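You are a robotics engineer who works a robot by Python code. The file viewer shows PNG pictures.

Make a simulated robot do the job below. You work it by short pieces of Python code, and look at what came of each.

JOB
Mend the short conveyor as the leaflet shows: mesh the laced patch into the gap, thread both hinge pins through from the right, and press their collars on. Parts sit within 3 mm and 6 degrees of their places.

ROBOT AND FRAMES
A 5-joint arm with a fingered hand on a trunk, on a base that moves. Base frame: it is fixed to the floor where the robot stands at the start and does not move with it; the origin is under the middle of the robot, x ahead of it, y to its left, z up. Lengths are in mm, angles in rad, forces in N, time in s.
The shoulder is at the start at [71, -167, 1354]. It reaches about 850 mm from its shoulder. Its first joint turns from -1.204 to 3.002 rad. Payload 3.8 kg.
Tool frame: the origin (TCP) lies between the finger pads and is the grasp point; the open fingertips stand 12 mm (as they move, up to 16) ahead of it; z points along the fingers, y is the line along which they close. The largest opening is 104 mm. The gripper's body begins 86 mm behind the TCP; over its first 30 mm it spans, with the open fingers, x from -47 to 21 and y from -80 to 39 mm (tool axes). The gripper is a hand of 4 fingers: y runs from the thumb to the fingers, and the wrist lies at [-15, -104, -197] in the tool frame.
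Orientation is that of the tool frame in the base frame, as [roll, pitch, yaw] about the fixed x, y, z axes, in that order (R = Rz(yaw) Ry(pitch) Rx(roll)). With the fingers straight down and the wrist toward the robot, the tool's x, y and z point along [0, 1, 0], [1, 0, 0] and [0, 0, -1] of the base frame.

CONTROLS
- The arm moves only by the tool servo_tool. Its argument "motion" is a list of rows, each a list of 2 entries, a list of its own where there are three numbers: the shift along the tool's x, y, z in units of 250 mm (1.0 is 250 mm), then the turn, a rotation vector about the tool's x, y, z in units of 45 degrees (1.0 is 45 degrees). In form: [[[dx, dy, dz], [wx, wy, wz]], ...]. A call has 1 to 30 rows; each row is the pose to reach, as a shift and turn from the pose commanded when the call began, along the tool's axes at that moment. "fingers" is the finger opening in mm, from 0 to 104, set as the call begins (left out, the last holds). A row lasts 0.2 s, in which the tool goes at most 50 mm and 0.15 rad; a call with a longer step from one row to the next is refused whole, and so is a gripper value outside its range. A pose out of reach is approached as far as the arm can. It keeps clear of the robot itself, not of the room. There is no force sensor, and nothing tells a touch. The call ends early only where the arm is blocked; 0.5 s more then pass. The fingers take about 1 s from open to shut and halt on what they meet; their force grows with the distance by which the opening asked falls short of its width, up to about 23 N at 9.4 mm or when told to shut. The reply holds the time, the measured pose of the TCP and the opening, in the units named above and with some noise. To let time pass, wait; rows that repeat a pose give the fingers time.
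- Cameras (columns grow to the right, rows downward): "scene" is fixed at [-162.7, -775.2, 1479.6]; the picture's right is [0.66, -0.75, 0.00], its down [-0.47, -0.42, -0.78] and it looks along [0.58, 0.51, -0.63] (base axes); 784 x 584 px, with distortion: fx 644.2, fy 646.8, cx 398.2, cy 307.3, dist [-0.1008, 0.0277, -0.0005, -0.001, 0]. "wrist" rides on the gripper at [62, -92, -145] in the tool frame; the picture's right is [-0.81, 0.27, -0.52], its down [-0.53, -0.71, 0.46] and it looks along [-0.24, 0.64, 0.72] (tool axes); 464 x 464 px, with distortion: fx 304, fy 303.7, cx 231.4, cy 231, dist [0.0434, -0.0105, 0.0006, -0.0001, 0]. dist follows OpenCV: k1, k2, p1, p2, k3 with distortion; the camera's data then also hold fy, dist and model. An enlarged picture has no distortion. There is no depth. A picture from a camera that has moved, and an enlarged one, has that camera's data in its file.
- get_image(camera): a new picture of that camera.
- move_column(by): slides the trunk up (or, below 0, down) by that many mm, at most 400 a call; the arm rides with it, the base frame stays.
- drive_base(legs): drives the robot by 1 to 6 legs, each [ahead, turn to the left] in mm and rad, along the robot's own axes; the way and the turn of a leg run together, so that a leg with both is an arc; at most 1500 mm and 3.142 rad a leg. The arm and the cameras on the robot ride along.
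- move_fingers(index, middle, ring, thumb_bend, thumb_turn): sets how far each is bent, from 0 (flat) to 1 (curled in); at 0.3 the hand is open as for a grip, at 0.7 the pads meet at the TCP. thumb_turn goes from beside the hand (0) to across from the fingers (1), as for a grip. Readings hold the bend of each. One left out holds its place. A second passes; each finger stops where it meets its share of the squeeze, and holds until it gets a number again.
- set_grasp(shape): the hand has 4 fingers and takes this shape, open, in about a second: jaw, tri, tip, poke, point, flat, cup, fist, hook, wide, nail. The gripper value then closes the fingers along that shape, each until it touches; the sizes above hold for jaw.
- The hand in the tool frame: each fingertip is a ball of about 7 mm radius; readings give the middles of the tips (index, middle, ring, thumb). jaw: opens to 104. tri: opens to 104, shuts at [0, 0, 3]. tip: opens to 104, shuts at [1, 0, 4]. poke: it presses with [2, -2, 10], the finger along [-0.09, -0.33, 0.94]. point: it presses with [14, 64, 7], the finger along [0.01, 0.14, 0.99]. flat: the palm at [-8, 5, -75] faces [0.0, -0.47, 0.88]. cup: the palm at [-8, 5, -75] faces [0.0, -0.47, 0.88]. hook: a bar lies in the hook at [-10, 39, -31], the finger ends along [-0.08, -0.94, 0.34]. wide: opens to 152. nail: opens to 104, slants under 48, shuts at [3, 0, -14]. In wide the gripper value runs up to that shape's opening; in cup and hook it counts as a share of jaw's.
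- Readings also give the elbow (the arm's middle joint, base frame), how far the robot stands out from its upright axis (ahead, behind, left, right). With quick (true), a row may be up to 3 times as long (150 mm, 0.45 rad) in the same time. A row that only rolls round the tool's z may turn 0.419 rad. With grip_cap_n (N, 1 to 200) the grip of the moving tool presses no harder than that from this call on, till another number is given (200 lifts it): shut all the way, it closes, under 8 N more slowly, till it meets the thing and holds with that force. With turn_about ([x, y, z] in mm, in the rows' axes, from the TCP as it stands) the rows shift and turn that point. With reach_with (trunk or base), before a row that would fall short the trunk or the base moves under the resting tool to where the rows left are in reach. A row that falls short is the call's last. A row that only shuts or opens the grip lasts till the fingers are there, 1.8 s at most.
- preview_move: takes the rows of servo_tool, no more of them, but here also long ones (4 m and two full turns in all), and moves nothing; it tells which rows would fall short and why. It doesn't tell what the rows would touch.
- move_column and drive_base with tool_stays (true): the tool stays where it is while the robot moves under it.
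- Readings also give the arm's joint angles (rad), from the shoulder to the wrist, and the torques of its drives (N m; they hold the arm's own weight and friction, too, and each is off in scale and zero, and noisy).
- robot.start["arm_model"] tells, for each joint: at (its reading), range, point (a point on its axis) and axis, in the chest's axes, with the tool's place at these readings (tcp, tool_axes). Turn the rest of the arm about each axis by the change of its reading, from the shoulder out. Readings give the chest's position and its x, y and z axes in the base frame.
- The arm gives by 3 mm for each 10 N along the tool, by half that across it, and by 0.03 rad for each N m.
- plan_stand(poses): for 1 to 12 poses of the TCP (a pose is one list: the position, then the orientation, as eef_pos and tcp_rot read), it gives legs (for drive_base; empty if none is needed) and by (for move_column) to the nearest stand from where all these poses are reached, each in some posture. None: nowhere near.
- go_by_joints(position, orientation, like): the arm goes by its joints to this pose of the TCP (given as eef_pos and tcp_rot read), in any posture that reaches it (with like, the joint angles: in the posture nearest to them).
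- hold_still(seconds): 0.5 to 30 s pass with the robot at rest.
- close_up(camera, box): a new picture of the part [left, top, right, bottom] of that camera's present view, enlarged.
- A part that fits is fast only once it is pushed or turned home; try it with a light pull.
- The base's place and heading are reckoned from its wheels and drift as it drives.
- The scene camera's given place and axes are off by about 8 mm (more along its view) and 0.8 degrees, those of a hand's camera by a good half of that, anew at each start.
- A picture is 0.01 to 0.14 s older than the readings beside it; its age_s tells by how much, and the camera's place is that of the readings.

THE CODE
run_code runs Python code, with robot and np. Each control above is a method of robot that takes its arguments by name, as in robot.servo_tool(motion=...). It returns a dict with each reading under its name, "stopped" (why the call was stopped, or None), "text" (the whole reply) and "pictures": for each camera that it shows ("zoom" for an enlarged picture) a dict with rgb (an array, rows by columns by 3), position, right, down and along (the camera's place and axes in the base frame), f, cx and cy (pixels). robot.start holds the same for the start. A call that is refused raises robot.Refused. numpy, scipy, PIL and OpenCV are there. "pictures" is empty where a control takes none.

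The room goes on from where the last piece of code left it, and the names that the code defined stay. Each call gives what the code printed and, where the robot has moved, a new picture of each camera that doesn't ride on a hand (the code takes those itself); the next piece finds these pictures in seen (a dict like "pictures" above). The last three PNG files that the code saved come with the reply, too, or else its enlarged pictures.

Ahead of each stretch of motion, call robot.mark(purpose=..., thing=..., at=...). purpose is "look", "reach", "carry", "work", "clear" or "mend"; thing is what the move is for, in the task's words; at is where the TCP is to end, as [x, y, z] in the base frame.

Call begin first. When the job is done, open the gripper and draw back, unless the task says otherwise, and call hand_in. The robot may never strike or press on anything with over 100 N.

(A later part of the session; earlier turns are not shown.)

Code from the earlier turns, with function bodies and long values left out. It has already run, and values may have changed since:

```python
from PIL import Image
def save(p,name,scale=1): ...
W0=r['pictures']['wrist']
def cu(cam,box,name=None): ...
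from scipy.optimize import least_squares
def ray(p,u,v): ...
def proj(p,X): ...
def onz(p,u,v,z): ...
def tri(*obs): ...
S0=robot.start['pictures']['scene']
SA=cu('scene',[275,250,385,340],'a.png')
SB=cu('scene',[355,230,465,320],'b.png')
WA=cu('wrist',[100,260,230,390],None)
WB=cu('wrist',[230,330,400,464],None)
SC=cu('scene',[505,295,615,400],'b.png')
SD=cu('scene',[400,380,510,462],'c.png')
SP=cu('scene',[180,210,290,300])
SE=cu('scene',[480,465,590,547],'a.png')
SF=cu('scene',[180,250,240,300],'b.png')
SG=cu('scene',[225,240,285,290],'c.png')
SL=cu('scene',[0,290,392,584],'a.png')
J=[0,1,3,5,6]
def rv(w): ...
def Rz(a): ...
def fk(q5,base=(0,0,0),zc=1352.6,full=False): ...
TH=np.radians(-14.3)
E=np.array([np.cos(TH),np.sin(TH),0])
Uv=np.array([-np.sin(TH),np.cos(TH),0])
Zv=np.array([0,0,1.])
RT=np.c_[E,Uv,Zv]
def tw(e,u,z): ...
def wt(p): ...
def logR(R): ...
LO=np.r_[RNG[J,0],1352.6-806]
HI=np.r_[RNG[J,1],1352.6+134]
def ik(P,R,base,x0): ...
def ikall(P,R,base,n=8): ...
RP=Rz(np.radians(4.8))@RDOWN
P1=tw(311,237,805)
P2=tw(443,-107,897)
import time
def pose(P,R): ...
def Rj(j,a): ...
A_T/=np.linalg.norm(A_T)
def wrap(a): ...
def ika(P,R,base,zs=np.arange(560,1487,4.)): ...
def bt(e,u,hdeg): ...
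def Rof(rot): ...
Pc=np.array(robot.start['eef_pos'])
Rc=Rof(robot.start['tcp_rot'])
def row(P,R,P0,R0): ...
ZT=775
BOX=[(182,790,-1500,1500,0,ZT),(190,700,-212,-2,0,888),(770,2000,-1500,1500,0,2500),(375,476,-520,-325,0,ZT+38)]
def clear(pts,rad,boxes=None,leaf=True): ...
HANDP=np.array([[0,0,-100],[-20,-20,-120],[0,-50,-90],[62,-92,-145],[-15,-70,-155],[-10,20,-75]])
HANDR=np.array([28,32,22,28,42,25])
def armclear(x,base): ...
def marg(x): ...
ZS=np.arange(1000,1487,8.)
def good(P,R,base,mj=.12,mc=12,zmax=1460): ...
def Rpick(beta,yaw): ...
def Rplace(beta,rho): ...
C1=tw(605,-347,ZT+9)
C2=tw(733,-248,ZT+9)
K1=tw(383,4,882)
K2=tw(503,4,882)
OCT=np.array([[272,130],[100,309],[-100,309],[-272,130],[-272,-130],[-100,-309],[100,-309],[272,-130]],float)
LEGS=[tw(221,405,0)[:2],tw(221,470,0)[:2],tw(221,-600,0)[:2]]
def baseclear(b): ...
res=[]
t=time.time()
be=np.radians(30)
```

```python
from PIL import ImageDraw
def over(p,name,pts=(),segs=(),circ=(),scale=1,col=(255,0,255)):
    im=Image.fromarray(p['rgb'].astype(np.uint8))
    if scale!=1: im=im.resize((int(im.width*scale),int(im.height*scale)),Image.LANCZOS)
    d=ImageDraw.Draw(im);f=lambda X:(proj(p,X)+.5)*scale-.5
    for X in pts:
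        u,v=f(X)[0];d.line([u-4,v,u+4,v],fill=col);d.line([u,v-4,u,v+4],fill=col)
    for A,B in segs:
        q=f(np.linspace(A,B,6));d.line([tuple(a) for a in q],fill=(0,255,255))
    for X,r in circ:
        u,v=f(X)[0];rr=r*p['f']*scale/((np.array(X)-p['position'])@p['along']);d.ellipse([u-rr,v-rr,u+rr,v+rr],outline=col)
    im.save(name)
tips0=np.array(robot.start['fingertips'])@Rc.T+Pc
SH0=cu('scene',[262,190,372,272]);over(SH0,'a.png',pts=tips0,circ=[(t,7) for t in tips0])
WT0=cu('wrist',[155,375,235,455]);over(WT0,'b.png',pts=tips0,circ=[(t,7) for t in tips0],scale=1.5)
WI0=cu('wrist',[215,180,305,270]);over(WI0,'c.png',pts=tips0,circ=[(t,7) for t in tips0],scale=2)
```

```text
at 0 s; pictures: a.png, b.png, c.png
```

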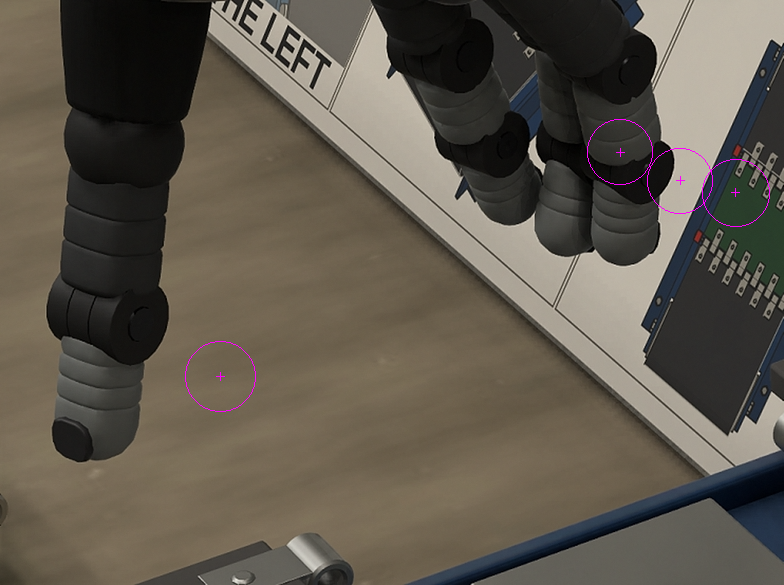

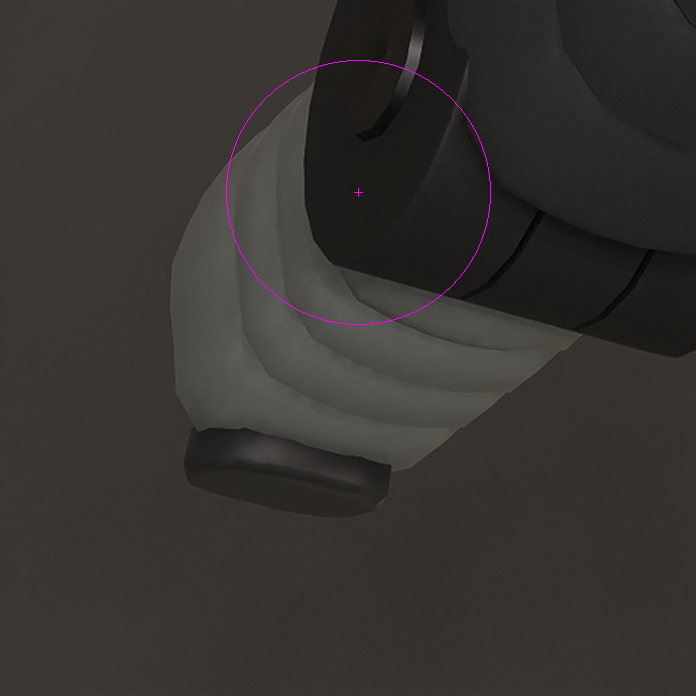

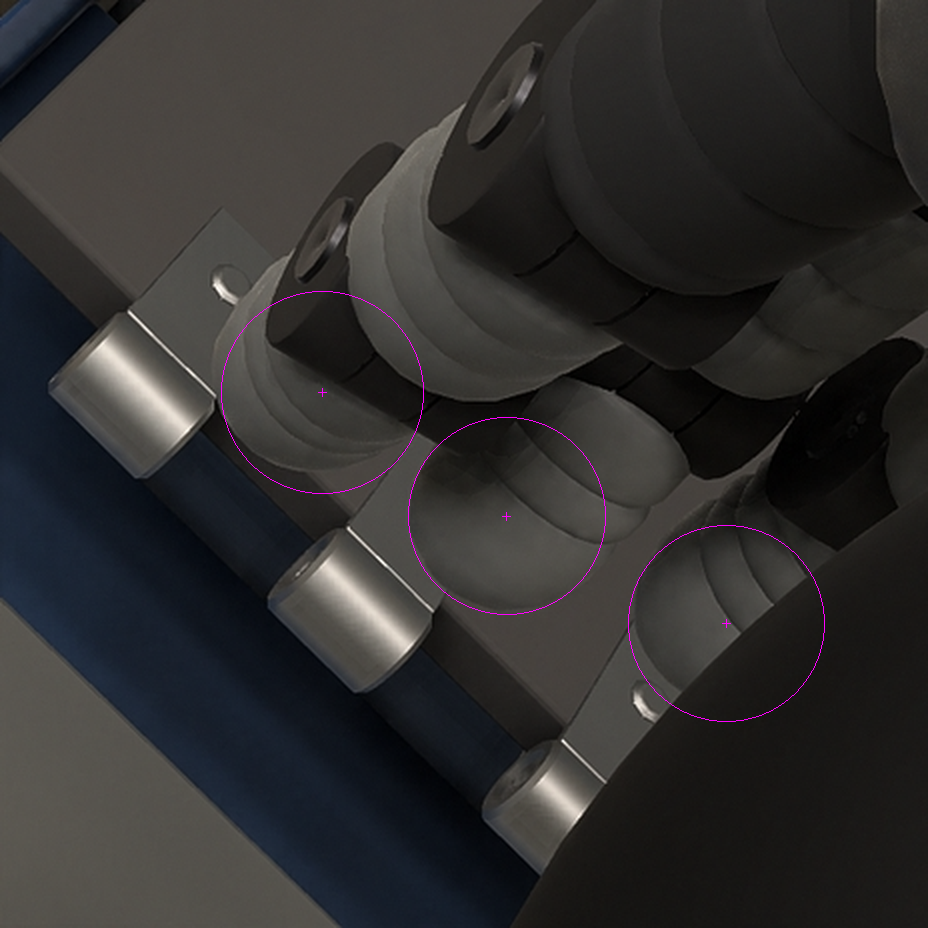

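```python
from scipy.ndimage import map_coordinates, gaussian_filter
def camR(p):
    M=np.c_[p['right'],p['down'],p['along']];U_,_,V_=np.linalg.svd(M);return U_@V_
MR=Rc.T@camR(W0);MP=Rc.T@(W0['position']-Pc);print(MP,MR.T)
# ---- parameter store
PAR={};SIG={};PRI={}
def addp(n,v,s):
    PAR[n]=np.atleast_1d(np.array(v,float));PRI[n]=PAR[n].copy();SIG[n]=np.ones(len(PAR[n]))*np.array(s,float)
addp('sc',[0]*6,[.012]*3+[8]*3);addp('wc',[0]*6,[.007]*3+[4]*3);addp('st0',[0,0,0],[.01,.01,1e-5])
addp('conv',[*tw(443,-107,885),0,0,TH],[50,50,50,.0003,.0003,.1])
addp('patch0',[*tw(311,237,805),0,0,TH],[50,50,50,.001,.001,.1])
# pitch, D, rivet dist, rivet h, strap end, strap halfwidth, strap top, edge dist, half thick, half width
addp('dim',[32.3,120,21,5.7,29,6.5,5.0,7,4.5,100],[2,5,3,.5,3,1,.3,2,.5,5])
def standT(s,P=None):
    v=(P or PAR)['st%d'%s];R=Rz(v[2]);c=STC.get(s,np.zeros(3));return R,c-R@c+np.array([v[0],v[1],0])
STC={}
def cal(p,P=None):
    P=P or PAR;q=dict(p);R=camR(p)
    if p['cam']=='scene':
        pos=p['position']+P['sc'][3:];R=R@rv(P['sc'][:3])
    else:
        pos=p['position']+R@P['wc'][3:];R=R@rv(P['wc'][:3])
        k='pn%s'%p['pid']
        if k in P: pos=pos+P[k][3:];R=rv(P[k][:3])@R
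        Rs,ts=standT(p['st'],P);pos=Rs@pos+ts;R=Rs@R
    q['position']=pos;q['right'],q['down'],q['along']=R.T;return q
TOOL={}
def toolT(pid,P=None):
    P=P or PAR;p,R,s,cp=TOOL[pid];k='pn%s'%pid
    dR=rv(P[k][:3]);p=cp+P[k][3:]+dR@(p-cp);R=dR@R
    Rs,ts=standT(s,P);return Rs@p+ts,Rs@R
def objT(n,P=None):
    P=P or PAR
    if isinstance(n,tuple):
        p,R=toolT(n[1],P)
        if n[0]=='tool': return p,R
        v=P[n[0]];return p+R@v[:3],R@rv(v[3:6])@HELD0[n[0]]
    v=P[n];return v[:3],Rz(v[5])@rv(np.array([v[3],v[4],0]))
HELD0={}
def tag(p,cam,st=0,pid=None): p['cam']=cam;p['st']=st;p['pid']=pid;return p
for p in (S0,SA,SB,SC,SD,SE,SF,SG,SP,SH0,SL): tag(p,'scene')
for p in (W0,WA,WB,WT0,WI0): tag(p,'wrist',0,0)
def regpose(pid,wp,st):
    R=camR(wp)@MR.T;TOOL[pid]=(wp['position']-R@MP,R,st,np.array(wp['position']));addp('pn%s'%pid,[0]*6,[.001]*3+[.3]*3)
regpose(0,W0,0)
def lu(kind,side,k,d):   # u of loop k (0 = leftmost); side -1 near hinge, +1 far hinge
    return ((2.75 if (side<0)==(kind=='b') else 2.25)-k)*d[0]
def feat(f,d):
    if f[0]=='xyz': return np.array(f[1],float)
    t,kind,side,k=f[:4];out=side*(1 if kind=='b' else -1);h=side*d[1]/2
    if t=='riv': return np.array([h+out*d[2],lu(kind,side,k,d),d[3]])
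    if t=='sc': return np.array([h+out*d[4],lu(kind,side,k,d)+f[4]*d[5],d[6]])
    if t=='sf': return np.array([h+out*(d[7]+2),lu(kind,side,k,d)+f[4]*d[5],d[6]])
    if t=='cor': return np.array([h+out*d[7],k*d[9],d[8]*(f[4] if len(f)>4 else 1)])
    if t=='hole': return np.array([h,lu(kind,side,k,d)+f[4]*d[5],0])
PTS=[];EDG=[]
def addpt(p,obj,f,uv,s=1.5): PTS.append((p,obj,f,np.array(uv,float),s))
def resid(P):
    r=[];cc={};oc={}
    def C(p):
        if id(p) not in cc: cc[id(p)]=cal(p,P)
        return cc[id(p)]
    def O(o):
        if o not in oc: oc[o]=objT(o,P)
        return oc[o]
    for p,o,f,uv,s in PTS:
        t,R=O(o);r.append((proj(C(p),t+R@feat(f,P['dim']))[0]-uv)/s)
    for p,o,fa,fb,uv,s in EDG:
        t,R=O(o);a,b=proj(C(p),[t+R@feat(fa,P['dim']),t+R@feat(fb,P['dim'])]);n=np.array([b[1]-a[1],a[0]-b[0]]);n/=np.linalg.norm(n)
        r.append((uv-a)@n/s)
    return np.concatenate(r)
def solve(names=None,show=True):
    names=names or list(PAR);sz=[len(PAR[n]) for n in names];ix=np.cumsum([0]+sz)
    sg=np.concatenate([SIG[n] for n in names]);pr=np.concatenate([PRI[n] for n in names])
    def un(x):
        v=pr+x*sg;P=dict(PAR)
        for i,n in enumerate(names): P[n]=v[ix[i]:ix[i+1]]
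        return P
    def f(x):
        r=resid(un(x));return np.r_[np.sign(r)*np.sqrt(2*4*(np.sqrt(1+r*r/4)-1)),x]
    s=least_squares(f,(np.concatenate([PAR[n] for n in names])-pr)/sg,max_nfev=15)
    PAR.update(un(s.x));cov=np.linalg.inv(s.jac.T@s.jac);sd=np.sqrt(np.diag(cov))*sg
    r=resid(PAR)
    if show:
        print('rms',np.sqrt(np.mean(r**2)).round(2),'n',len(r),'max',np.abs(r).max().round(1))
        for i,n in enumerate(names):
            if not n.startswith('pn'): print(n,np.round(PAR[n],4).tolist(),'+-',np.round(sd[ix[i]:ix[i+1]],3).tolist())
for k,s in enumerate([(169,137),(232,203),(297,271),(366,343),(437,417),(512,495)]): addpt(SA,'conv',('riv','b',-1,k),s)
for k,s in enumerate([(227,104),(297,163),(371,224),(447,288),(528,354),(611,423)]): addpt(SB,'conv',('riv','b',1,k),s)
for k,s in enumerate([(269,90),(310,136),(352,183),(395,233),(440,284),(487,337)]): addpt(SP,'patch0',('riv','p',1,k),s)
for k,s in zip((3,4,5),[(136,348),(178,403),(221,460)]): addpt(SP,'patch0',('riv','p',-1,k),s)
h2=lambda u,v,s=2:((u+.5)/s-.5,(v+.5)/s-.5)
for k,s in enumerate([(197,295),(425,501),(647,703)]): addpt(WA,'conv',('riv','b',-1,k),h2(*s),1)
for k,s in zip((4,5),[(113,650),(271,793)]): addpt(WB,'conv',('riv','b',-1,k),h2(*s),1)
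addpt(WI0,'conv',('riv','b',1,0),h2(233,285),2);addpt(WI0,'conv',('cor','b',1,1),h2(-3,146),3);addpt(WI0,'conv',('sc','b',1,0,1),h2(221,207),1.5)
addpt(SA,'conv',('cor','b',-1,1),(187,103),3);addpt(SA,'conv',('cor','b',-1,-1),(623,549),3);addpt(SB,'conv',('cor','b',1,1),(133,69),3);addpt(SB,'conv',('cor','b',1,-1),(603,468),3)
addpt(WB,'conv',('cor','b',-1,-1),h2(421,832),2);addpt(WA,'conv',('cor','b',-1,1),h2(183,149),2)
addpt(SP,'patch0',('cor','p',1,1),(290,66),3);addpt(SP,'patch0',('cor','p',1,-1),(567,373),3);addpt(SP,'patch0',('cor','p',-1,-1),(202,497),3)
addpt(SG,'patch0',('cor','p',1,-1,-1),(469,358),3);addpt(SF,'patch0',('cor','p',-1,-1,-1),(344,467),3)
for k,s in zip((3,4,5),[(283,73),(367,165),(452,261)]): addpt(SG,'patch0',('hole','p',1,k,-1),s,2)
for k,s in zip((4,5),[(205,339),(282,442)]): addpt(SF,'patch0',('hole','p',-1,k,-1),s,2)
for k,s in zip((0,5),[(251,141),(600,494)]): addpt(SA,'conv',('hole','b',-1,k,-1),s,1.5)
for k,s in zip((0,5),[(181,151),(565,479)]): addpt(SB,'conv',('hole','b',1,k,-1),s,1.5)
addpt(SA,'conv',('sc','b',-1,5,1),(467,493));addpt(SA,'conv',('sc','b',-1,5,-1),(496,524));addpt(WA,'conv',('sc','b',-1,0,1),h2(96,311),1);addpt(WA,'conv',('sc','b',-1,0,-1),h2(189,393),1)
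TIP0=np.array([[6,58.7,3],[-10.9,59.3,4],[-28,59.5,.1],[.3,-59.4,1.5]])
for t_,s in zip(TIP0,[(508,192),(566,224),(624,233),(98,420)]): addpt(SH0,('tool',0),('xyz',t_),s,5)
for t_,s in zip(TIP0[:3],[(312,372),(506,515),(727,612)]): addpt(WI0,('tool',0),('xyz',t_),h2(*s),7)
addpt(WT0,('tool',0),('xyz',TIP0[3]),h2(322,295,1.5),16)
solve()
print(wt(PAR['conv'][:3]),wt(PAR['patch0'][:3]))
```

```text
[  62.239  -91.666 -144.904] [[-0.811  0.275 -0.516]
 [-0.532 -0.712  0.457]
 [-0.242  0.646  0.724]]
rms 0.45 n 122 max 2.1
sc [0.0116, 0.0166, -0.0091, 4.7108, -8.5376, -0.2826] +- [0.002, 0.004, 0.004, 4.201, 4.77, 3.524]
wc [-0.0043, 0.0058, -0.0004, -0.1809, -0.3747, 7.4876] +- [0.005, 0.004, 0.004, 0.998, 1.163, 1.196]
st0 [-0.0, 0.0, 0.0] +- [0.01, 0.01, 0.0]
conv [425.7196, -228.0962, 887.1135, 0.0, -0.0, -0.2539] +- [0.969, 0.694, 0.972, 0.0, 0.0, 0.005]
patch0 [385.2515, 137.8319, 805.0208, -0.0003, 0.0003, -0.2542] +- [2.482, 3.119, 3.054, 0.001, 0.001, 0.005]
dim [32.3456, 121.5721, 18.313, 4.6421, 26.239, 6.3113, 4.6457, 7.2903, 3.9618, 100.5835] +- [0.195, 0.773, 0.159, 0.164, 0.241, 0.119, 0.225, 0.211, 0.233, 0.637]
[ 468.869 -115.877  887.114] [339.27  228.718 805.021]
at 0 s; pictures: none, as the robot has not moved
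```

```python
TH=-0.2540
E=np.array([np.cos(TH),np.sin(TH),0]);Uv=np.array([-np.sin(TH),np.cos(TH),0]);RT=np.c_[E,Uv,Zv];RDOWN=np.c_[Uv,E,-Zv]
c0,cF,cG,cC,cD,cE=[cal(p) for p in (S0,SF,SG,SC,SD,SE)]
print('conv',wt(PAR['conv'][:3]),'patch',wt(PAR['patch0'][:3]))
for z in (770,775,780): print(z,(wt(onz(cF,395,478,z))+wt(onz(cG,342,434,z)))/2,wt(onz(c0,275,441,z)),wt(onz(cC,148,174,z)))
print('collar1',tri((cC,302,466),(cal(WB),*h2(730,286))),'pin2 tip',tri((cD,400,98),(cal(WB),*h2(555,651))))
ZT=776
print('wall',wt(onz(cC,312,0,ZT)),wt(onz(cC,783,335,ZT)),wt(onz(c0,750,447,ZT)),'collars',wt(onz(cC,372,108,ZT+13)),wt(onz(cC,302,466,ZT+13)))
print('leg',wt(onz(c0,213,473,0)),'edge',wt(onz(c0,165,310,ZT)),wt(onz(c0,325,583,ZT)),'seam',wt(onz(c0,583,583,ZT)),wt(onz(c0,118,230,ZT)))
print('base top',[onz(c0,*s,255).round() for s in [(125,491),(212,490),(272,545),(84,520)]])
print('leaflet',wt(tri((c0,449,117),(cal(W0),337.5,2.5))[0]),wt(onz(cal(W0),166.5,193.5,ZT)),wt(onz(cal(W0),5,38,ZT)))
BOX=[(205,815,-1500,1500,0,ZT),(215,722,-232,0,0,893),(797,2000,-1500,1500,0,2500),(402,503,-530,-335,0,ZT+38)]
LEGS=[tw(250,390,0)[:2],tw(250,460,0)[:2],tw(250,-610,0)[:2]]
def clear(pts,rad,boxes=None,leaf=True):
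    p=pts@RT;m=np.full(len(p),1e9)
    for b in (BOX if boxes is None else boxes):
        lo=np.array(b[0::2]);hi=np.array(b[1::2])
        d=np.maximum(lo-p,p-hi);m=np.minimum(m,np.linalg.norm(np.maximum(d,0),axis=1)+np.minimum(d.max(1),0))
    if leaf:
        dl=np.maximum.reduce([-( (p[:,0]-592)*0.90-(p[:,2]-ZT)*0.43), 25-p[:,1], p[:,2]-1060]);m=np.minimum(m,dl)
    return m-rad
RP=Rz(np.radians(4.8))@RDOWN
P1=PAR['patch0'][:3].copy();P2=PAR['conv'][:3]+[0,0,12]
def sens(x,b):
    P,R=fk(x[:5],b,x[5]);Jm=np.zeros((6,6))
    for i in range(6):
        y=x.copy();h=1e-4 if i<5 else .1;y[i]+=h;p,r=fk(y[:5],b,y[5]);Jm[:,i]=np.r_[RT.T@(p-P),RT.T@logR(r@R.T)]/h
    return np.linalg.inv(Jm)[5]*np.r_[1,1,1,[np.pi/180]*3]
def occl(x,b,X):
    P,R,pts=fk(x[:5],b,x[5],True);s,el,w=pts[1:4]
    Q=np.array([s+(el-s)*t for t in np.linspace(0,1,6)]+[el+(w-el)*t for t in np.linspace(.2,1,5)]+[w+R@A_T*60]+[np.array([b[0],b[1],z]) for z in (x[5]-200,x[5],x[5]+100)])
    rad=np.array([70,68,65,62,60,58,50,48,45,45,45,40,130,130,110]);o=c0['position'];d=(X-o)/np.linalg.norm(X-o)
    v=Q-o;return (np.linalg.norm(v-np.outer(v@d,d),axis=1)-rad).min()
res=[]
for e in range(-220,-59,20):
  for u in range(100,361,30):
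    for h in range(35,71,5):
        b=bt(e,u,h)
        if baseclear(b)<40: continue
        s1=good(P1,RP,b,zmax=1340)
        if not s1: continue
        s2=good(P2,RP,b,zmax=1430)
        if s2: res.append((e,u,h,s1[0],s2[0],baseclear(b)))
res.sort(key=lambda r:np.abs(sens(r[3],bt(*r[:3]))).sum()+np.abs(sens(r[4],bt(*r[:3]))).sum())
for r in res[:25]:
    b=bt(*r[:3]);print(r[:3],r[3].round(2),r[4].round(2),round(r[5]),'occ',[round(occl(r[3],b,P1+k*60*E)) for k in(-1,1)],[round(occl(r[4],b,P2+k*60*E)) for k in(-1,1)],sens(r[3],b).round(1),sens(r[4],b).round(1))
```

```text
conv [ 469.376 -113.804  887.114] patch [338.257 230.215 805.021]
770 [341.421 164.889 770.   ] [ 245.715 -218.764  770.   ] [ 704.877 -220.102  770.   ]
775 [339.324 158.099 775.   ] [ 244.293 -222.849  775.   ] [ 700.219 -224.178  775.   ]
780 [337.228 151.31  780.   ] [ 242.871 -226.934  780.   ] [ 695.56  -228.253  780.   ]
collar1 (array([ 525.707, -501.762,  790.116]), [0.52, 0.52]) pin2 tip (array([ 401.072, -425.696,  802.572]), [0.36, 0.36])
wall [ 806.277 -188.306  776.   ] [ 805.892 -383.185  776.   ] [ 800.05  -614.657  776.   ] collars [ 767.907 -250.252  789.   ] [ 636.561 -352.581  789.   ]
leg [266.36  400.719   0.   ] edge [211.172 148.089 776.   ] [ 197.642 -446.586  776.   ] seam [ 446.17  -616.775  776.   ] [214.577 465.863 776.   ]
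base top [array([101., 237., 255.]), array([239.,  93., 255.]), array([ 240., -114.,  255.]), array([ -3., 236., 255.])]
leaflet [ 735.307   38.616 1048.226] [589.664  40.45  776.   ] [590.504 329.43  776.   ]
(-140, 340, 40) [  -0.99    1.48    2.29   -1.08    1.99 1229.52] [  -0.9     1.27    0.86    0.34    1.76 1374.09] 80 occ [74, 108] [67, 76] [-0.2 -1.4  1.   5.2 -0.5  2.9] [-1.1  0.6  1.  -1.8 -4.1 -1.2]
(-180, 340, 45) [  -0.97    1.38    2.1    -0.93    1.95 1265.  ] [  -0.92    1.28    0.68    0.48    1.85 1343.23] 125 occ [74, 108] [67, 76] [-0.6 -1.5  1.   6.6 -4.8  3.6] [-1.3  0.8  1.  -2.7 -4.3 -1.7]
(-140, 310, 45) [  -0.99    1.42    2.31   -1.14    2.   1232.54] [  -0.86    1.15    0.83    0.3     1.71 1408.64] 85 occ [74, 108] [67, 76] [-0.4 -2.   1.   8.7 -4.   4.8] [-1.1  0.5  1.  -1.5 -5.2 -1.1]
(-140, 280, 45) [  -0.64    0.81    2.17   -1.16    1.32 1283.01] [  -0.86    1.15    0.94    0.19    1.7  1420.88] 86 occ [54, 107] [67, 76] [ 1.6 -0.1  1.   1.3 19.2  2.6] [-1.1  0.3  1.  -0.8 -5.6 -0.7]
(-140, 250, 45) [  -0.53    0.7     2.2    -1.27    1.19 1271.47] [  -0.86    1.15    1.05    0.08    1.71 1427.9 ] 87 occ [46, 107] [67, 76] [ 1.3 -0.6  1.   3.9 16.1  3.9] [-1.1  0.2  1.  -0.1 -6.  -0.4]
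(-200, 190, 55) [  -0.42    0.68    1.87   -1.13    1.26 1329.35] [  -0.89    1.15    0.95    0.09    1.86 1420.7 ] 174 occ [68, 108] [67, 76] [ 1.2 -0.6  1.   3.3 16.8  3.5] [-1.2  0.1  1.   0.5 -6.3  0.1]
(-180, 250, 50) [  -0.59    0.78    1.98   -1.06    1.35 1324.9 ] [  -0.88    1.17    0.89    0.2     1.8  1408.5 ] 136 occ [72, 107] [67, 76] [ 1.5 -0.1  1.   1.3 20.2  2.6] [-1.1  0.3  1.  -0.5 -5.5 -0.5]
(-180, 220, 50) [  -0.45    0.67    1.98   -1.17    1.2  1311.24] [  -0.89    1.18    1.      0.09    1.82 1415.17] 140 occ [67, 108] [67, 76] [ 1.3 -0.6  1.   4.1 16.8  4.1] [-1.1  0.1  1.   0.2 -5.7 -0.1]
(-160, 250, 45) [  -0.52    0.7     2.09   -1.17    1.18 1298.86] [  -0.9     1.22    1.05    0.1     1.79 1406.84] 107 occ [70, 107] [67, 76] [ 1.4 -0.6  1.   4.1 17.7  4.2] [-1.   0.2  1.  -0.1 -5.  -0.3]
(-220, 340, 50) [  -0.96    1.33    1.91   -0.79    1.98 1292.02] [  -0.95    1.3     0.44    0.67    1.95 1290.24] 166 occ [74, 108] [67, 76] [-0.8 -1.3  1.   6.5 -6.4  3.5] [-1.8  1.5  1.  -4.9 -5.4 -3. ]
(-220, 130, 60) [  -0.31    0.64    1.77   -1.17    1.26 1333.67] [  -0.91    1.16    1.01   -0.01    1.95 1423.3 ] 218 occ [59, 108] [67, 76] [ 1.1 -0.7  1.   3.7 15.9  3.7] [-1.2 -0.1  1.   1.7 -6.7  0.7]
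(-220, 160, 55) [  -0.29    0.61    1.79   -1.15    1.16 1331.92] [  -0.95    1.25    1.05    0.02    1.98 1399.97] 199 occ [74, 108] [67, 76] [ 1.1 -0.8  1.   5.2 16.5  4.7] [-1.1 -0.   1.   0.9 -4.9  0.4]
(-200, 160, 55) [  -0.33    0.63    1.92   -1.24    1.2  1308.76] [  -0.9     1.18    1.06   -0.02    1.89 1421.64] 180 occ [51, 108] [67, 76] [ 1.2 -0.8  1.   4.6 15.7  4.2] [-1.1 -0.1  1.   1.3 -6.3  0.5]
(-180, 190, 50) [  -0.36    0.62    2.04   -1.3     1.13 1287.63] [  -0.9     1.21    1.11   -0.01    1.84 1416.85] 143 occ [54, 108] [67, 76] [ 1.2 -0.9  1.   5.5 15.5  4.8] [-1.1 -0.   1.   0.9 -5.7  0.3]
(-200, 220, 50) [  -0.39    0.64    1.85   -1.08    1.15 1336.8 ] [  -0.93    1.25    0.99    0.12    1.9  1393.44] 159 occ [74, 108] [67, 76] [ 1.3 -0.7  1.   5.1 17.9  4.8] [-1.1  0.2  1.   0.  -4.7 -0.2]
(-180, 250, 55) [  -0.7     0.9     1.99   -1.05    1.56 1315.01] [  -0.83    1.06    0.72    0.3     1.76 1426.98] 143 occ [74, 108] [67, 76] [ 1.6  0.4  1.  -2.7 21.3  0.1] [-1.2  0.5  1.  -1.2 -6.3 -0.9]
(-120, 310, 40) [  -0.66    0.81    2.22   -1.15    1.26 1274.01] [  -0.88    1.2     0.98    0.21    1.69 1408.12] 58 occ [64, 108] [67, 76] [ 1.8 -0.   1.   2.  21.1  3.3] [-1.   0.3  1.  -1.  -4.8 -0.8]
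(-200, 190, 50) [  -0.31    0.6     1.91   -1.2     1.09 1311.91] [  -0.94    1.28    1.09    0.01    1.93 1396.18] 163 occ [74, 108] [67, 76] [ 1.2 -1.   1.   6.2 16.4  5.4] [-1.   0.   1.   0.6 -4.4  0.2]
(-160, 220, 45) [  -0.38    0.6     2.13   -1.33    1.05 1271.49] [  -0.91    1.24    1.15   -0.01    1.81 1409.41] 118 occ [59, 108] [67, 76] [ 1.3 -1.1  1.   6.6 15.5  5.5] [-1.   0.   1.   0.5 -4.9  0.1]
(-120, 250, 40) [  -0.44    0.59    2.33   -1.43    1.   1235.03] [  -0.88    1.21    1.2    -0.01    1.7  1419.08] 81 occ [49, 107] [67, 76] [ 1.3 -1.2  1.   7.  14.7  5.7] [-1.   0.   1.   0.2 -5.3 -0.2]
(-220, 130, 55) [  -0.21    0.58    1.85   -1.28    1.11 1303.49] [  -0.97    1.3     1.15   -0.08    2.03 1397.91] 205 occ [61, 108] [67, 76] [ 1.1 -1.1  1.   6.4 15.8  5.3] [-1.  -0.1  1.   1.4 -4.2  0.7]
(-180, 280, 50) [  -0.63    0.82    1.93   -0.98    1.39 1329.81] [  -0.88    1.17    0.77    0.31    1.8  1396.3 ] 133 occ [74, 108] [67, 76] [ 1.8  0.1  1.   0.1 23.8  2.2] [-1.2  0.5  1.  -1.3 -5.2 -1. ]
(-220, 190, 50) [  -0.26    0.57    1.77   -1.11    1.05 1335.95] [  -0.98    1.35    1.07    0.05    2.   1376.09] 182 occ [74, 108] [67, 76] [ 1.2 -1.   1.   7.  17.3  6. ] [-1.   0.1  1.   0.2 -3.5  0. ]
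(-160, 280, 45) [  -0.56    0.73    2.02   -1.07    1.23 1314.08] [  -0.89    1.22    0.94    0.21    1.78 1399.45] 106 occ [74, 108] [67, 76] [ 1.6 -0.3  1.   3.4 20.3  4. ] [-1.1  0.3  1.  -0.8 -4.9 -0.7]
(-180, 220, 45) [  -0.34    0.57    2.01   -1.23    1.02 1296.9 ] [  -0.94    1.32    1.14    0.02    1.89 1389.72] 132 occ [74, 108] [67, 76] [ 1.3 -1.1  1.   7.4 16.4  6.1] [-1.   0.   1.   0.3 -3.9 -0. ]
at 0 s; pictures: none, as the robot has not moved
```

```python
LAST=robot.start;LOG=[]
def upd(r,quiet=False):
    global LAST
    LAST=r;LOG.append({k:v for k,v in r.items() if k not in('pictures','text')})
    if not quiet:
        print('t',r.get('time_s'),'stop',r.get('stopped'),'tcp(e,u,z)',wt(r['eef_pos']).round(1),'rot',r['tcp_rot'],'gap',r.get('finger_gap'),'\n  q',r['joint angles'],'chest',r['chest position'],'base',r['robot x, y, heading'],'\n  tips',r.get('fingertips'),'bend',r.get('bend'),'tq',r.get('joint torques'))
    return r
def curbase():
    c=LAST['chest position'];a=LAST['chest axes'][0];return (c[0],c[1],np.arctan2(a[1],a[0]))
def legs_to(goal,rev):
    b=LAST['robot x, y, heading'];d=np.array(goal[:2])-b[:2];L=np.linalg.norm(d);a=np.arctan2(d[1],d[0])+(np.pi if rev else 0)
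    return [[0,float(wrap(a-b[2]))],[float(-L if rev else L),0],[0,float(wrap(goal[2]-a))]]
G=bt(-180,228,50);lg=legs_to(G,True);print(G,lg)
robot.mark(purpose='reach',thing='laced patch',at=[float(v) for v in P1])
r=upd(robot.drive_base(legs=lg));print(r['text'])
```

```text
(np.float64(-116.93341308222286), np.float64(265.91460453488116), np.float64(0.6186646259971648)) [[0, -1.1607643654594995], [-288.5820329762535, 0], [0, 1.7764289914566644]]
t 9.1 stop None tcp(e,u,z) [203.5 407.2 980.4] rot [-3.141, 0.014, 2.153] gap 103.7 
  q [-0.204, 0.028, 0.0, 2.485, 0.0, -1.637, 0.019] chest [-97.7, 271.1, 1354.5] base [-95.8, 269.6, 0.589] 
  tips [[6.0, 58.2, 2.8], [-10.8, 59.5, 4.0], [-28.0, 59.1, 0.2], [0.5, -58.8, 1.1]] bend [0.3, 0.3, 0.3, 0.3, 0.97] tq [1.79, 0.53, 0.13, 6.22, -0.01, 0.61, 0.09]
time_s: 9.1
eef_pos: [299.3, 343.0, 980.4]
tcp_rot: [-3.141, 0.014, 2.153]
finger_gap: 103.7
shape: jaw
bend: [0.3, 0.3, 0.3, 0.3, 0.97]
fingertips: [[6.0, 58.2, 2.8], [-10.8, 59.5, 4.0], [-28.0, 59.1, 0.2], [0.5, -58.8, 1.1]]
joint angles: [-0.204, 0.028, 0.0, 2.485, 0.0, -1.637, 0.019]
joint torques: [1.79, 0.53, 0.13, 6.22, -0.01, 0.61, 0.09]
elbow: [29.5, 140.2, 1015.4]
trunk travel left (down, up): [-806.0, 134.0]
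robot x, y, heading: [-95.8, 269.6, 0.589]
stands out: [445.0, 272.0, 309.0, 309.0]
chest position: [-97.7, 271.1, 1354.5]
chest axes: [[0.8301, 0.5577, -0.0001], [-0.5577, 0.8301, 0.0001], [0.0001, 0.0, 1.0]]
at 9 s; pictures: scene
```

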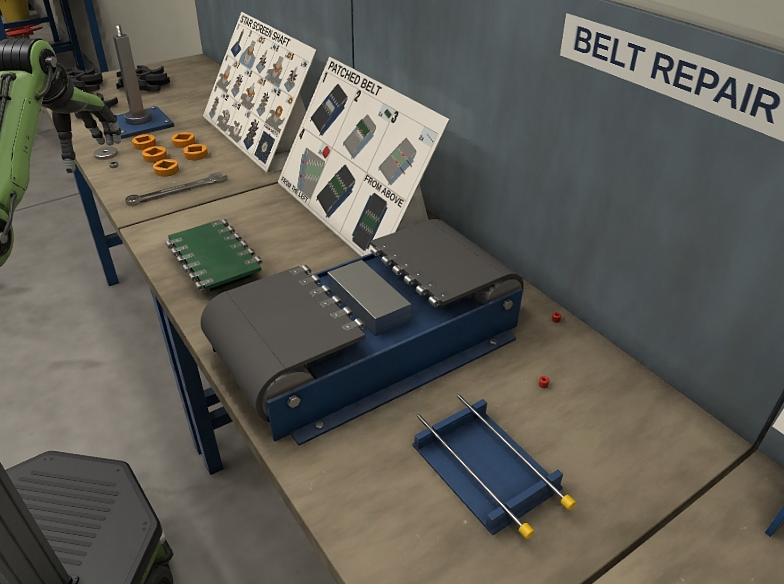

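```python
a=cu('scene',[275,130,375,220],'a.png')
SP1=tag(cu('scene',[160,210,270,300],'b.png'),'scene')
NP=[0];ST=[1]
def newstand():
    s=ST[0];b=curbase();STC[s]=np.array([b[0],b[1],0.]);prev=PAR['st%d'%(s-1)];addp('st%d'%s,prev,[15,15,.03])
newstand()
def wpic(name=None,scale=2):
    p=robot.get_image(camera='wrist')['pictures']['wrist'];NP[0]+=1;tag(p,'wrist',ST[0],NP[0]);regpose(NP[0],p,ST[0])
    if name: save(p,name,scale)
    return p
def wz(box,name=None,scale=2):
    p=tag(cu('wrist',[int(b) for b in box]),'wrist',ST[0],NP[0])
    if name: save(p,name,scale)
    return p
def sz(box,name=None):
    return tag(cu('scene',[int(b) for b in box],name),'scene')
W1=wpic()
print(TOOL[1][0],LAST['eef_pos'],logR(TOOL[1][1]@Rof(LAST['tcp_rot']).T))
SH1=sz([40,95,150,177]);tp,tR=toolT(1);over(cal(SH1),'c.png',circ=[(t,7) for t in TIP0@tR.T+tp],pts=TIP0@tR.T+tp)
```

```text
[298.931 342.689 980.397] [299.3, 343.0, 980.4] [-0.004 -0.001  0.   ]
at 9 s; pictures: a.png, b.png, c.png
```

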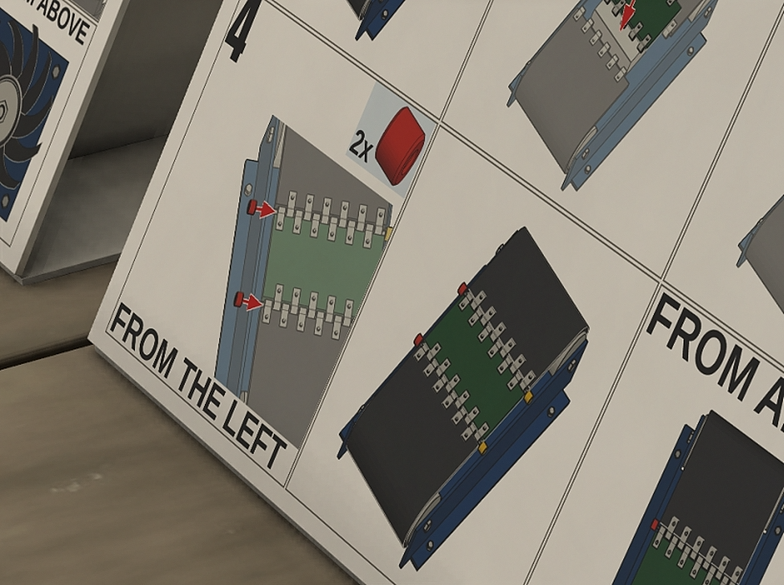

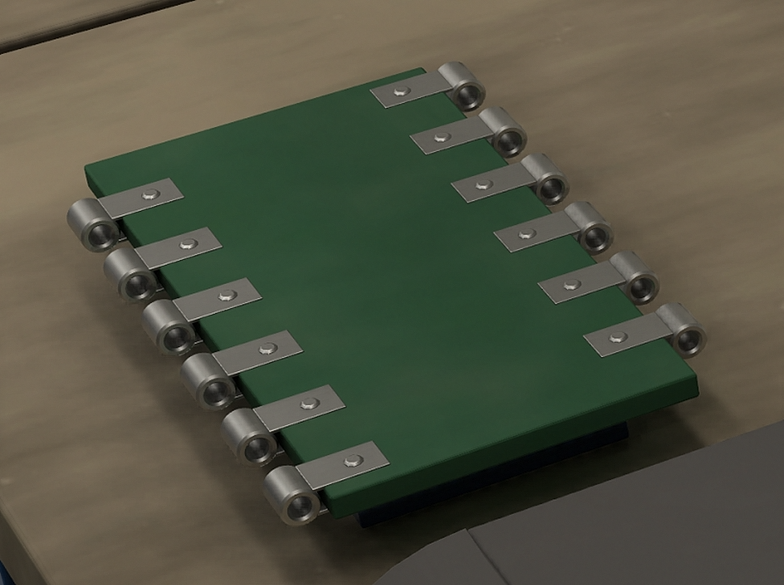

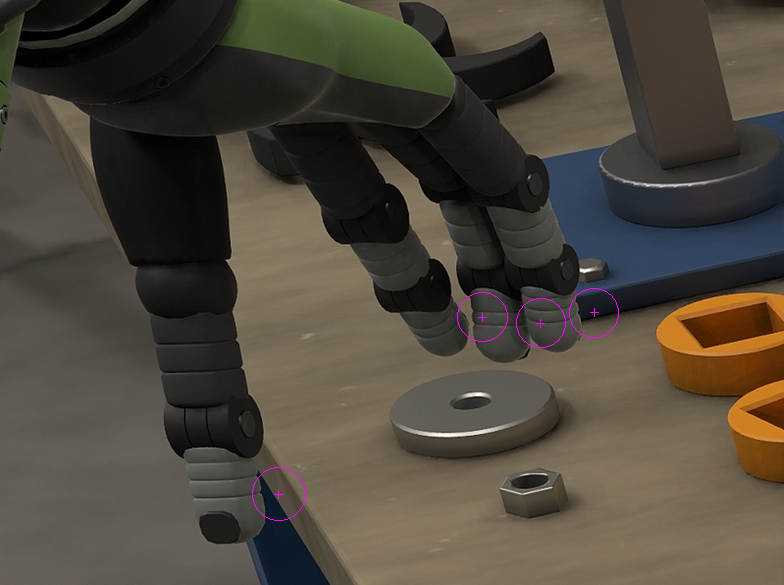

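```python
for i in range(4):
    p=robot.get_image(camera='wrist');print(p['text'],p['pictures']['wrist']['position'],np.round(p['pictures']['wrist']['along'],4).tolist())
for t_,s in zip(TIP0,[(440,329),(501,335),(554,325),(228,510)]): addpt(SH1,('tool',1),('xyz',t_),s,4)
for k,s in enumerate([(151,193),(189,243),(228,294),(268,348),(310,403),(353,460)]): addpt(SP1,'patch0',('riv','p',-1,k),s)
for k,s in enumerate([(402,90),(442,136),(484,183),(527,233),(572,284),(618,337)]): addpt(SP1,'patch0',('riv','p',1,k),s)
solve()
save(W1,'a.png',2)
def w2r(P,R,s=None):   # true world -> reported frame at this stand
    Rs,ts=standT(ST[0] if s is None else s);return Rs.T@(P-ts),Rs.T@R
def curx(): return np.r_[np.array(LAST['joint angles'])[J],LAST['chest position'][2]]
def ik5(P,R,base,zc,x0,wr=300,W=None):
    def f(q):
        p,r=fk(q,base,zc);w=logR(r@R.T);return np.r_[p-P,wr*w if W is None else W@w]
    s=least_squares(f,np.clip(x0[:5],LO[:5]+1e-3,HI[:5]-1e-3),bounds=(LO[:5],HI[:5]),max_nfev=50)
    p,r=fk(s.x,base,zc);return np.r_[s.x,zc],p-P,logR(r@R.T)
b=curbase();print(b,fk(curx()[:5],b,curx()[5])[0]-LAST['eef_pos'])
P1=PAR['patch0'][:3].copy();P2=PAR['conv'][:3]+[0,0,12]
for P in (P1,P2):
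    for x in ika(*w2r(P,RP),b): print(x,sens(x,b))
```

```text
taken [ 186.9  346.5 1124.3] [0.6786, 0.1418, -0.7208]
taken [ 186.9  346.5 1124.3] [0.6786, 0.1418, -0.7208]
taken [ 186.9  346.5 1124.3] [0.6786, 0.1418, -0.7208]
taken [ 186.9  346.5 1124.3] [0.6786, 0.1418, -0.7208]
rms 0.42 n 154 max 2.2
sc [0.0112, 0.0169, -0.009, 5.4928, -7.2687, -0.7449] +- [0.002, 0.004, 0.003, 4.022, 4.447, 3.452]
wc [-0.0043, 0.0059, -0.0002, -0.1651, -0.3484, 7.7898] +- [0.004, 0.004, 0.004, 0.993, 1.092, 1.107]
st0 [-0.0, 0.0, 0.0] +- [0.01, 0.01, 0.0]
conv [425.6711, -228.0082, 887.2244, 0.0, -0.0, -0.2541] +- [0.943, 0.681, 0.962, 0.0, 0.0, 0.005]
patch0 [385.2884, 137.2515, 805.2908, -0.0002, 0.0003, -0.255] +- [2.379, 2.957, 2.93, 0.001, 0.001, 0.005]
dim [32.2927, 121.3745, 18.2902, 4.6588, 26.205, 6.311, 4.6617, 7.2876, 3.9599, 100.4296] +- [0.178, 0.737, 0.139, 0.154, 0.228, 0.118, 0.224, 0.207, 0.231, 0.588]
st1 [-12.89, 2.9589, -0.0079] +- [2.775, 6.64, 0.011]
(-97.7, 271.1, np.float64(0.5915802569745459)) [-0.36  -1.016  0.442]
[  -0.467    0.674    1.984   -1.134    1.184 1314.912] [ 1.338 -0.594  1.     4.168 17.651  4.325]
[  -0.897    1.21     0.999    0.116    1.817 1407.22 ] [-1.078  0.172  1.    -0.036 -5.225 -0.258]
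at 9 s; pictures: a.png
```

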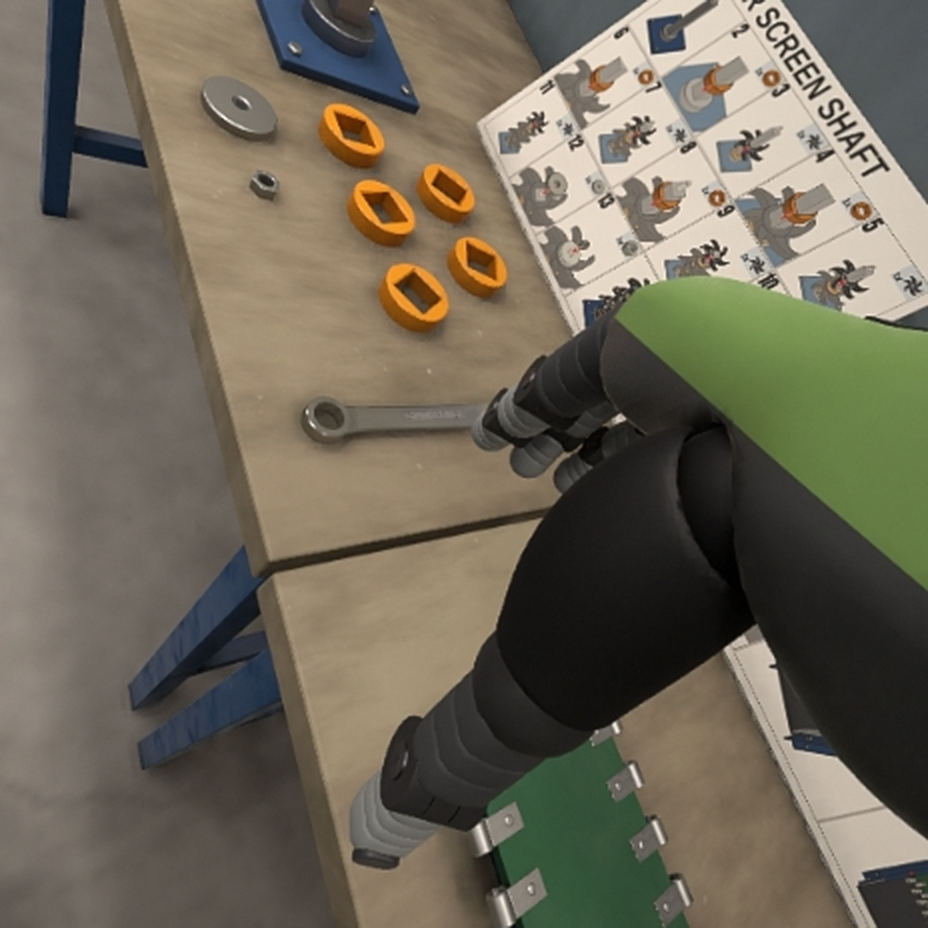

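```python
for f,s in [((-1,0),(509,820)),((-1,1),(532,889)),((1,1),(617,789)),((1,2),(642,846)),((1,3),(668,909))]: addpt(W1,'patch0',('riv','p',*f),h2(*s),1)
solve(show=False)
def edgefit(p,obj,kind,win=1.2,sig=None,commit=True,sides=(-1,1),ks=range(6),minc=8):
    c=cal(p);t,R=objT(obj);d=PAR['dim'];g=gaussian_filter(p['rgb'].astype(float)@[.6,.0,.4],1.0);H,W_=g.shape;found=[]
    for side in sides:
      for k in ks:
        ctr=t+R@feat(('riv',kind,side,k),d);sc=c['f']/((ctr-c['position'])@c['along']);cu_=proj(c,ctr)[0];grp=[]
        for fa,fb in [(('sc',kind,side,k,1),('sc',kind,side,k,-1)),(('sc',kind,side,k,1),('sf',kind,side,k,1)),(('sc',kind,side,k,-1),('sf',kind,side,k,-1))]:
            a,b=proj(c,[t+R@feat(fa,d),t+R@feat(fb,d)]);L=np.linalg.norm(b-a);tt=(b-a)/L;n=np.array([tt[1],-tt[0]])
            if (cu_-a)@n>0: n=-n
            w=max(3,win*sc);os_=np.arange(-w,w+.01,.25);pts=[]
            for s in np.linspace(.2,.8,5):
                m=a+(b-a)*s
                Q=m[None,None]+os_[:,None,None]*n+np.linspace(-.07,.07,5)[None,:,None]*L*tt
                if Q[...,0].min()<1 or Q[...,1].min()<1 or Q[...,0].max()>W_-2 or Q[...,1].max()>H-2: continue
                v=map_coordinates(g,[Q[...,1],Q[...,0]],order=1).mean(1);gr=-np.gradient(v);i=gr.argmax()
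                if 1<i<len(gr)-2 and v[:3].mean()-v[-3:].mean()>minc:
                    lo=max(0,i-4);hi=min(len(gr),i+5);ww=np.clip(gr[lo:hi],0,None)**2;pts.append((s,(os_[lo:hi]*ww).sum()/ww.sum(),m))
            if len(pts)>=4:
                S_=np.array([q[0] for q in pts]);O=np.array([q[1] for q in pts]);co=np.polyfit(S_,O,1)
                if np.abs(np.polyval(co,S_)-O).max()<.6 and abs(co[0])<.06*L+.5:
                    uv=np.array([a+(b-a)*s+n*np.polyval(co,s) for s in (S_.min(),S_.max())]);grp.append((p,obj,fa,fb,uv,sig or max(.5,.22*sc)))
        if len(grp)>=2: found+=grp
    if commit: EDG.extend(found)
    return found
def model_segs(obj,kind):
    t,R=objT(obj);d=PAR['dim'];S=[];F=lambda f:t+R@feat(f,d)
    for side in (-1,1):
        for k in range(6):
            S+=[(F(('sc',kind,side,k,1)),F(('sc',kind,side,k,-1))),(F(('sc',kind,side,k,1)),F(('sf',kind,side,k,1))),(F(('sc',kind,side,k,-1)),F(('sf',kind,side,k,-1)))]
    return S
W1z=wz([230,345,355,464])
for p,o,k in [(SA,'conv','b'),(SB,'conv','b'),(SP1,'patch0','p'),(WA,'conv','b'),(WB,'conv','b'),(W1z,'patch0','p')]: print(len(edgefit(p,o,k)),end=' ')
for k in PAR:
    if k.startswith('pn'): SIG[k][:3]=.0015
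def regpose(pid,wp,st):
    R=camR(wp)@MR.T;TOOL[pid]=(wp['position']-R@MP,R,st,np.array(wp['position']));addp('pn%s'%pid,[0]*6,[.0015]*3+[.3]*3)
t=time.time();solve();print(time.time()-t)
over(cal(W1z),'a.png',segs=model_segs('patch0','p'),scale=2)
```

```text
18 18 36 9 6 15 rms 0.42 n 368 max 2.3
sc [0.0116, 0.0159, -0.0076, 5.9667, -7.8573, -1.4507] +- [0.001, 0.004, 0.003, 3.61, 4.219, 2.751]
wc [-0.005, 0.0062, -0.0012, -0.4533, -0.3576, 7.6112] +- [0.003, 0.003, 0.003, 0.733, 0.825, 1.048]
st0 [-0.0, 0.0, -0.0] +- [0.01, 0.01, 0.0]
conv [425.2221, -227.9492, 887.2612, 0.0, -0.0, -0.2543] +- [0.79, 0.669, 0.811, 0.0, 0.0, 0.004]
patch0 [384.8041, 137.2483, 805.8246, -0.0003, 0.0001, -0.255] +- [1.567, 1.863, 1.167, 0.001, 0.001, 0.004]
dim [32.2852, 121.3242, 18.2484, 4.6766, 26.2308, 6.4156, 4.4397, 7.253, 3.9506, 100.4841] +- [0.168, 0.619, 0.121, 0.137, 0.145, 0.041, 0.118, 0.196, 0.226, 0.571]
st1 [-12.5263, 3.1214, -0.0061] +- [2.423, 2.979, 0.003]
8.274638175964355
at 9 s; pictures: a.png
```

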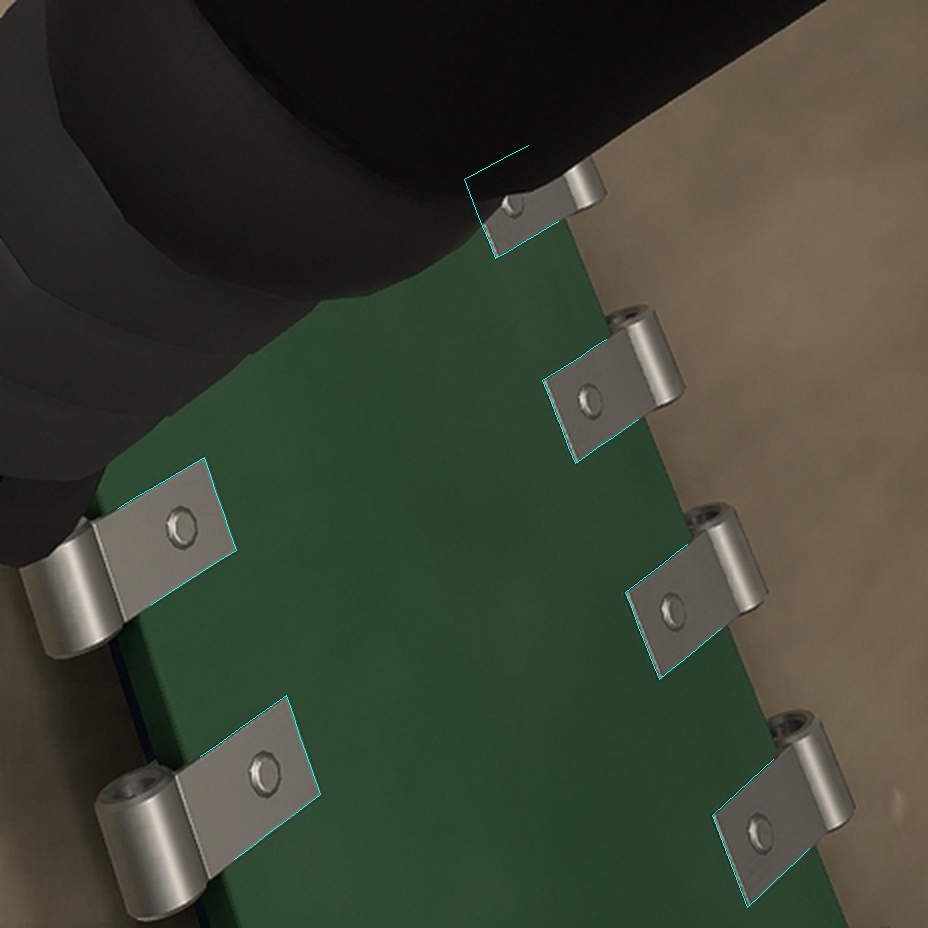

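```python
def meas(): return np.array(LAST['eef_pos'],float),Rof(LAST['tcp_rot'])
def smooth(n): s=np.linspace(0,1,n+1)[1:];return s*s*(3-2*s)*.6+s*.4
def jpath(xs,vmm=40,vrad=.12,nmin=2):
    """xs: joint waypoints (after the present one). returns joint samples, one per row"""
    from scipy.interpolate import PchipInterpolator
    b=curbase();X=np.array([curx()]+list(xs));d=[0]
    for a,c in zip(X[:-1],X[1:]):
        L=0;pp,rr=fk(a[:5],b,a[5])
        for s in np.linspace(0,1,9)[1:]:
            x=a+(c-a)*s;p,r=fk(x[:5],b,x[5]);L+=max(np.linalg.norm(p-pp)/vmm,np.linalg.norm(logR(r@rr.T))/vrad);pp,rr=p,r
        d.append(d[-1]+max(L,1e-3))
    f=PchipInterpolator(d,X) if len(X)>2 else (lambda s:X[0]+np.outer(s/d[-1],X[1]-X[0]))
    n=max(nmin,int(np.ceil(d[-1]*1.25)))
    while True:
        Q=f(smooth(n)*d[-1]);T=[fk(x[:5],b,x[5]) for x in np.vstack([X[:1],Q])]
        if all(np.linalg.norm(p[0]-q[0])<min(48,vmm*1.2) and np.linalg.norm(logR(p[1]@q[1].T))<min(.143,vrad*1.2) for p,q in zip(T[:-1],T[1:])): return Q
        n+=1
def rows_of(Q,exact=False):
    b=curbase();x=curx();P0,R0=fk(x[:5],b,x[5]);rows=[]
    Pm_,Rm_=meas();off=Pm_-P0
    for i,q in enumerate(Q):
        p,r=fk(q[:5],b,q[5])
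        if exact: p=p-off*(i+1)/len(Q)
        rows.append(row(p,r,P0,R0))
    return rows
def truebase():
    b=curbase();Rs,ts=standT(ST[0]);p=Rs@np.array([b[0],b[1],0])+ts;return (p[0],p[1],b[2]+PAR['st%d'%ST[0]][2])
def show(Q,step=1):
    tb=truebase()
    for q in list(Q[::step])+([Q[-1]] if (len(Q)-1)%step else []):
        p,r=fk(q[:5],tb,q[5]);print(q.round(2),wt(p).round(0),'z',wt(r[:,2]).round(2),'x',wt(r[:,0]).round(2),'clr',round(armclear(q,tb)))
def prev(rows): return robot.preview_move(motion=rows)['text'].split('\n')[0]
def mark(purpose,thing,Pw): robot.mark(purpose=purpose,thing=thing,at=[float(v) for v in w2r(np.array(Pw,float),np.eye(3))[0]])
GR=Rz(np.radians(4.8))@np.c_[[0,1.,0],[1.,0,0],[0,0,-1.]]@rv(np.array([0,np.radians(4.5),0]))   # tool in patch frame
tp,Rp=objT('patch0');RP=Rp@GR;P1=tp+Rp@np.array([0,-2.7,4.5])
b=curbase();xg=ika(*w2r(P1,RP),b)[0];print(xg);xh=xg.copy();xh[5]=curx()[5]
Q=jpath([xh]);show(Q,2);rows=rows_of(Q);print(len(rows),prev(rows))
mark('reach','laced patch',P1)
r=upd(robot.move_fingers(index=.25,middle=.12,ring=.25,thumb_bend=.245))
```

```text
[  -0.49     0.657    1.888   -0.964    1.229 1345.826]
[  -0.22    0.06    2.45   -1.6     0.09 1354.5 ] [199. 398. 969.] z [-0.   -0.02 -1.  ] x [-0.71  0.71 -0.01] clr 235
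[  -0.28    0.19    2.34   -1.47    0.32 1354.5 ] [224. 376. 929.] z [-0.03 -0.02 -1.  ] x [-0.58  0.81  0.  ] clr 202
[  -0.35    0.34    2.19   -1.3     0.62 1354.5 ] [259. 336. 882.] z [-0.05 -0.   -1.  ] x [-0.42  0.91  0.02] clr 155
[  -0.42    0.5     2.04   -1.13    0.93 1354.5 ] [297. 285. 844.] z [-0.04  0.03 -1.  ] x [-0.24  0.97  0.04] clr 117
[  -0.47    0.62    1.92   -1.      1.16 1354.5 ] [328. 240. 823.] z [-0.02  0.07 -1.  ] x [-0.12  0.99  0.07] clr 96
[  -0.49    0.66    1.89   -0.96    1.23 1354.5 ] [338. 227. 819.] z [-0.01  0.08 -1.  ] x [-0.08  0.99  0.08] clr 92
10 every row is in reach
t 10.2 stop None tcp(e,u,z) [203.6 406.8 980.5] rot [-3.141, 0.012, 2.153] gap 113.3 
  q [-0.204, 0.026, 0.0, 2.487, 0.0, -1.637, 0.019] chest [-97.8, 271.0, 1354.5] base [-95.8, 269.6, 0.587] 
  tips [[6.4, 64.3, 0.9], [-10.8, 87.0, -5.8], [-27.9, 65.9, -2.1], [-0.7, -64.2, 0.5]] bend [0.26, 0.13, 0.25, 0.21, 0.97] tq [2.21, 0.16, 0.16, 5.82, 0.01, 0.55, 0.04]
at 10 s; pictures: scene
```

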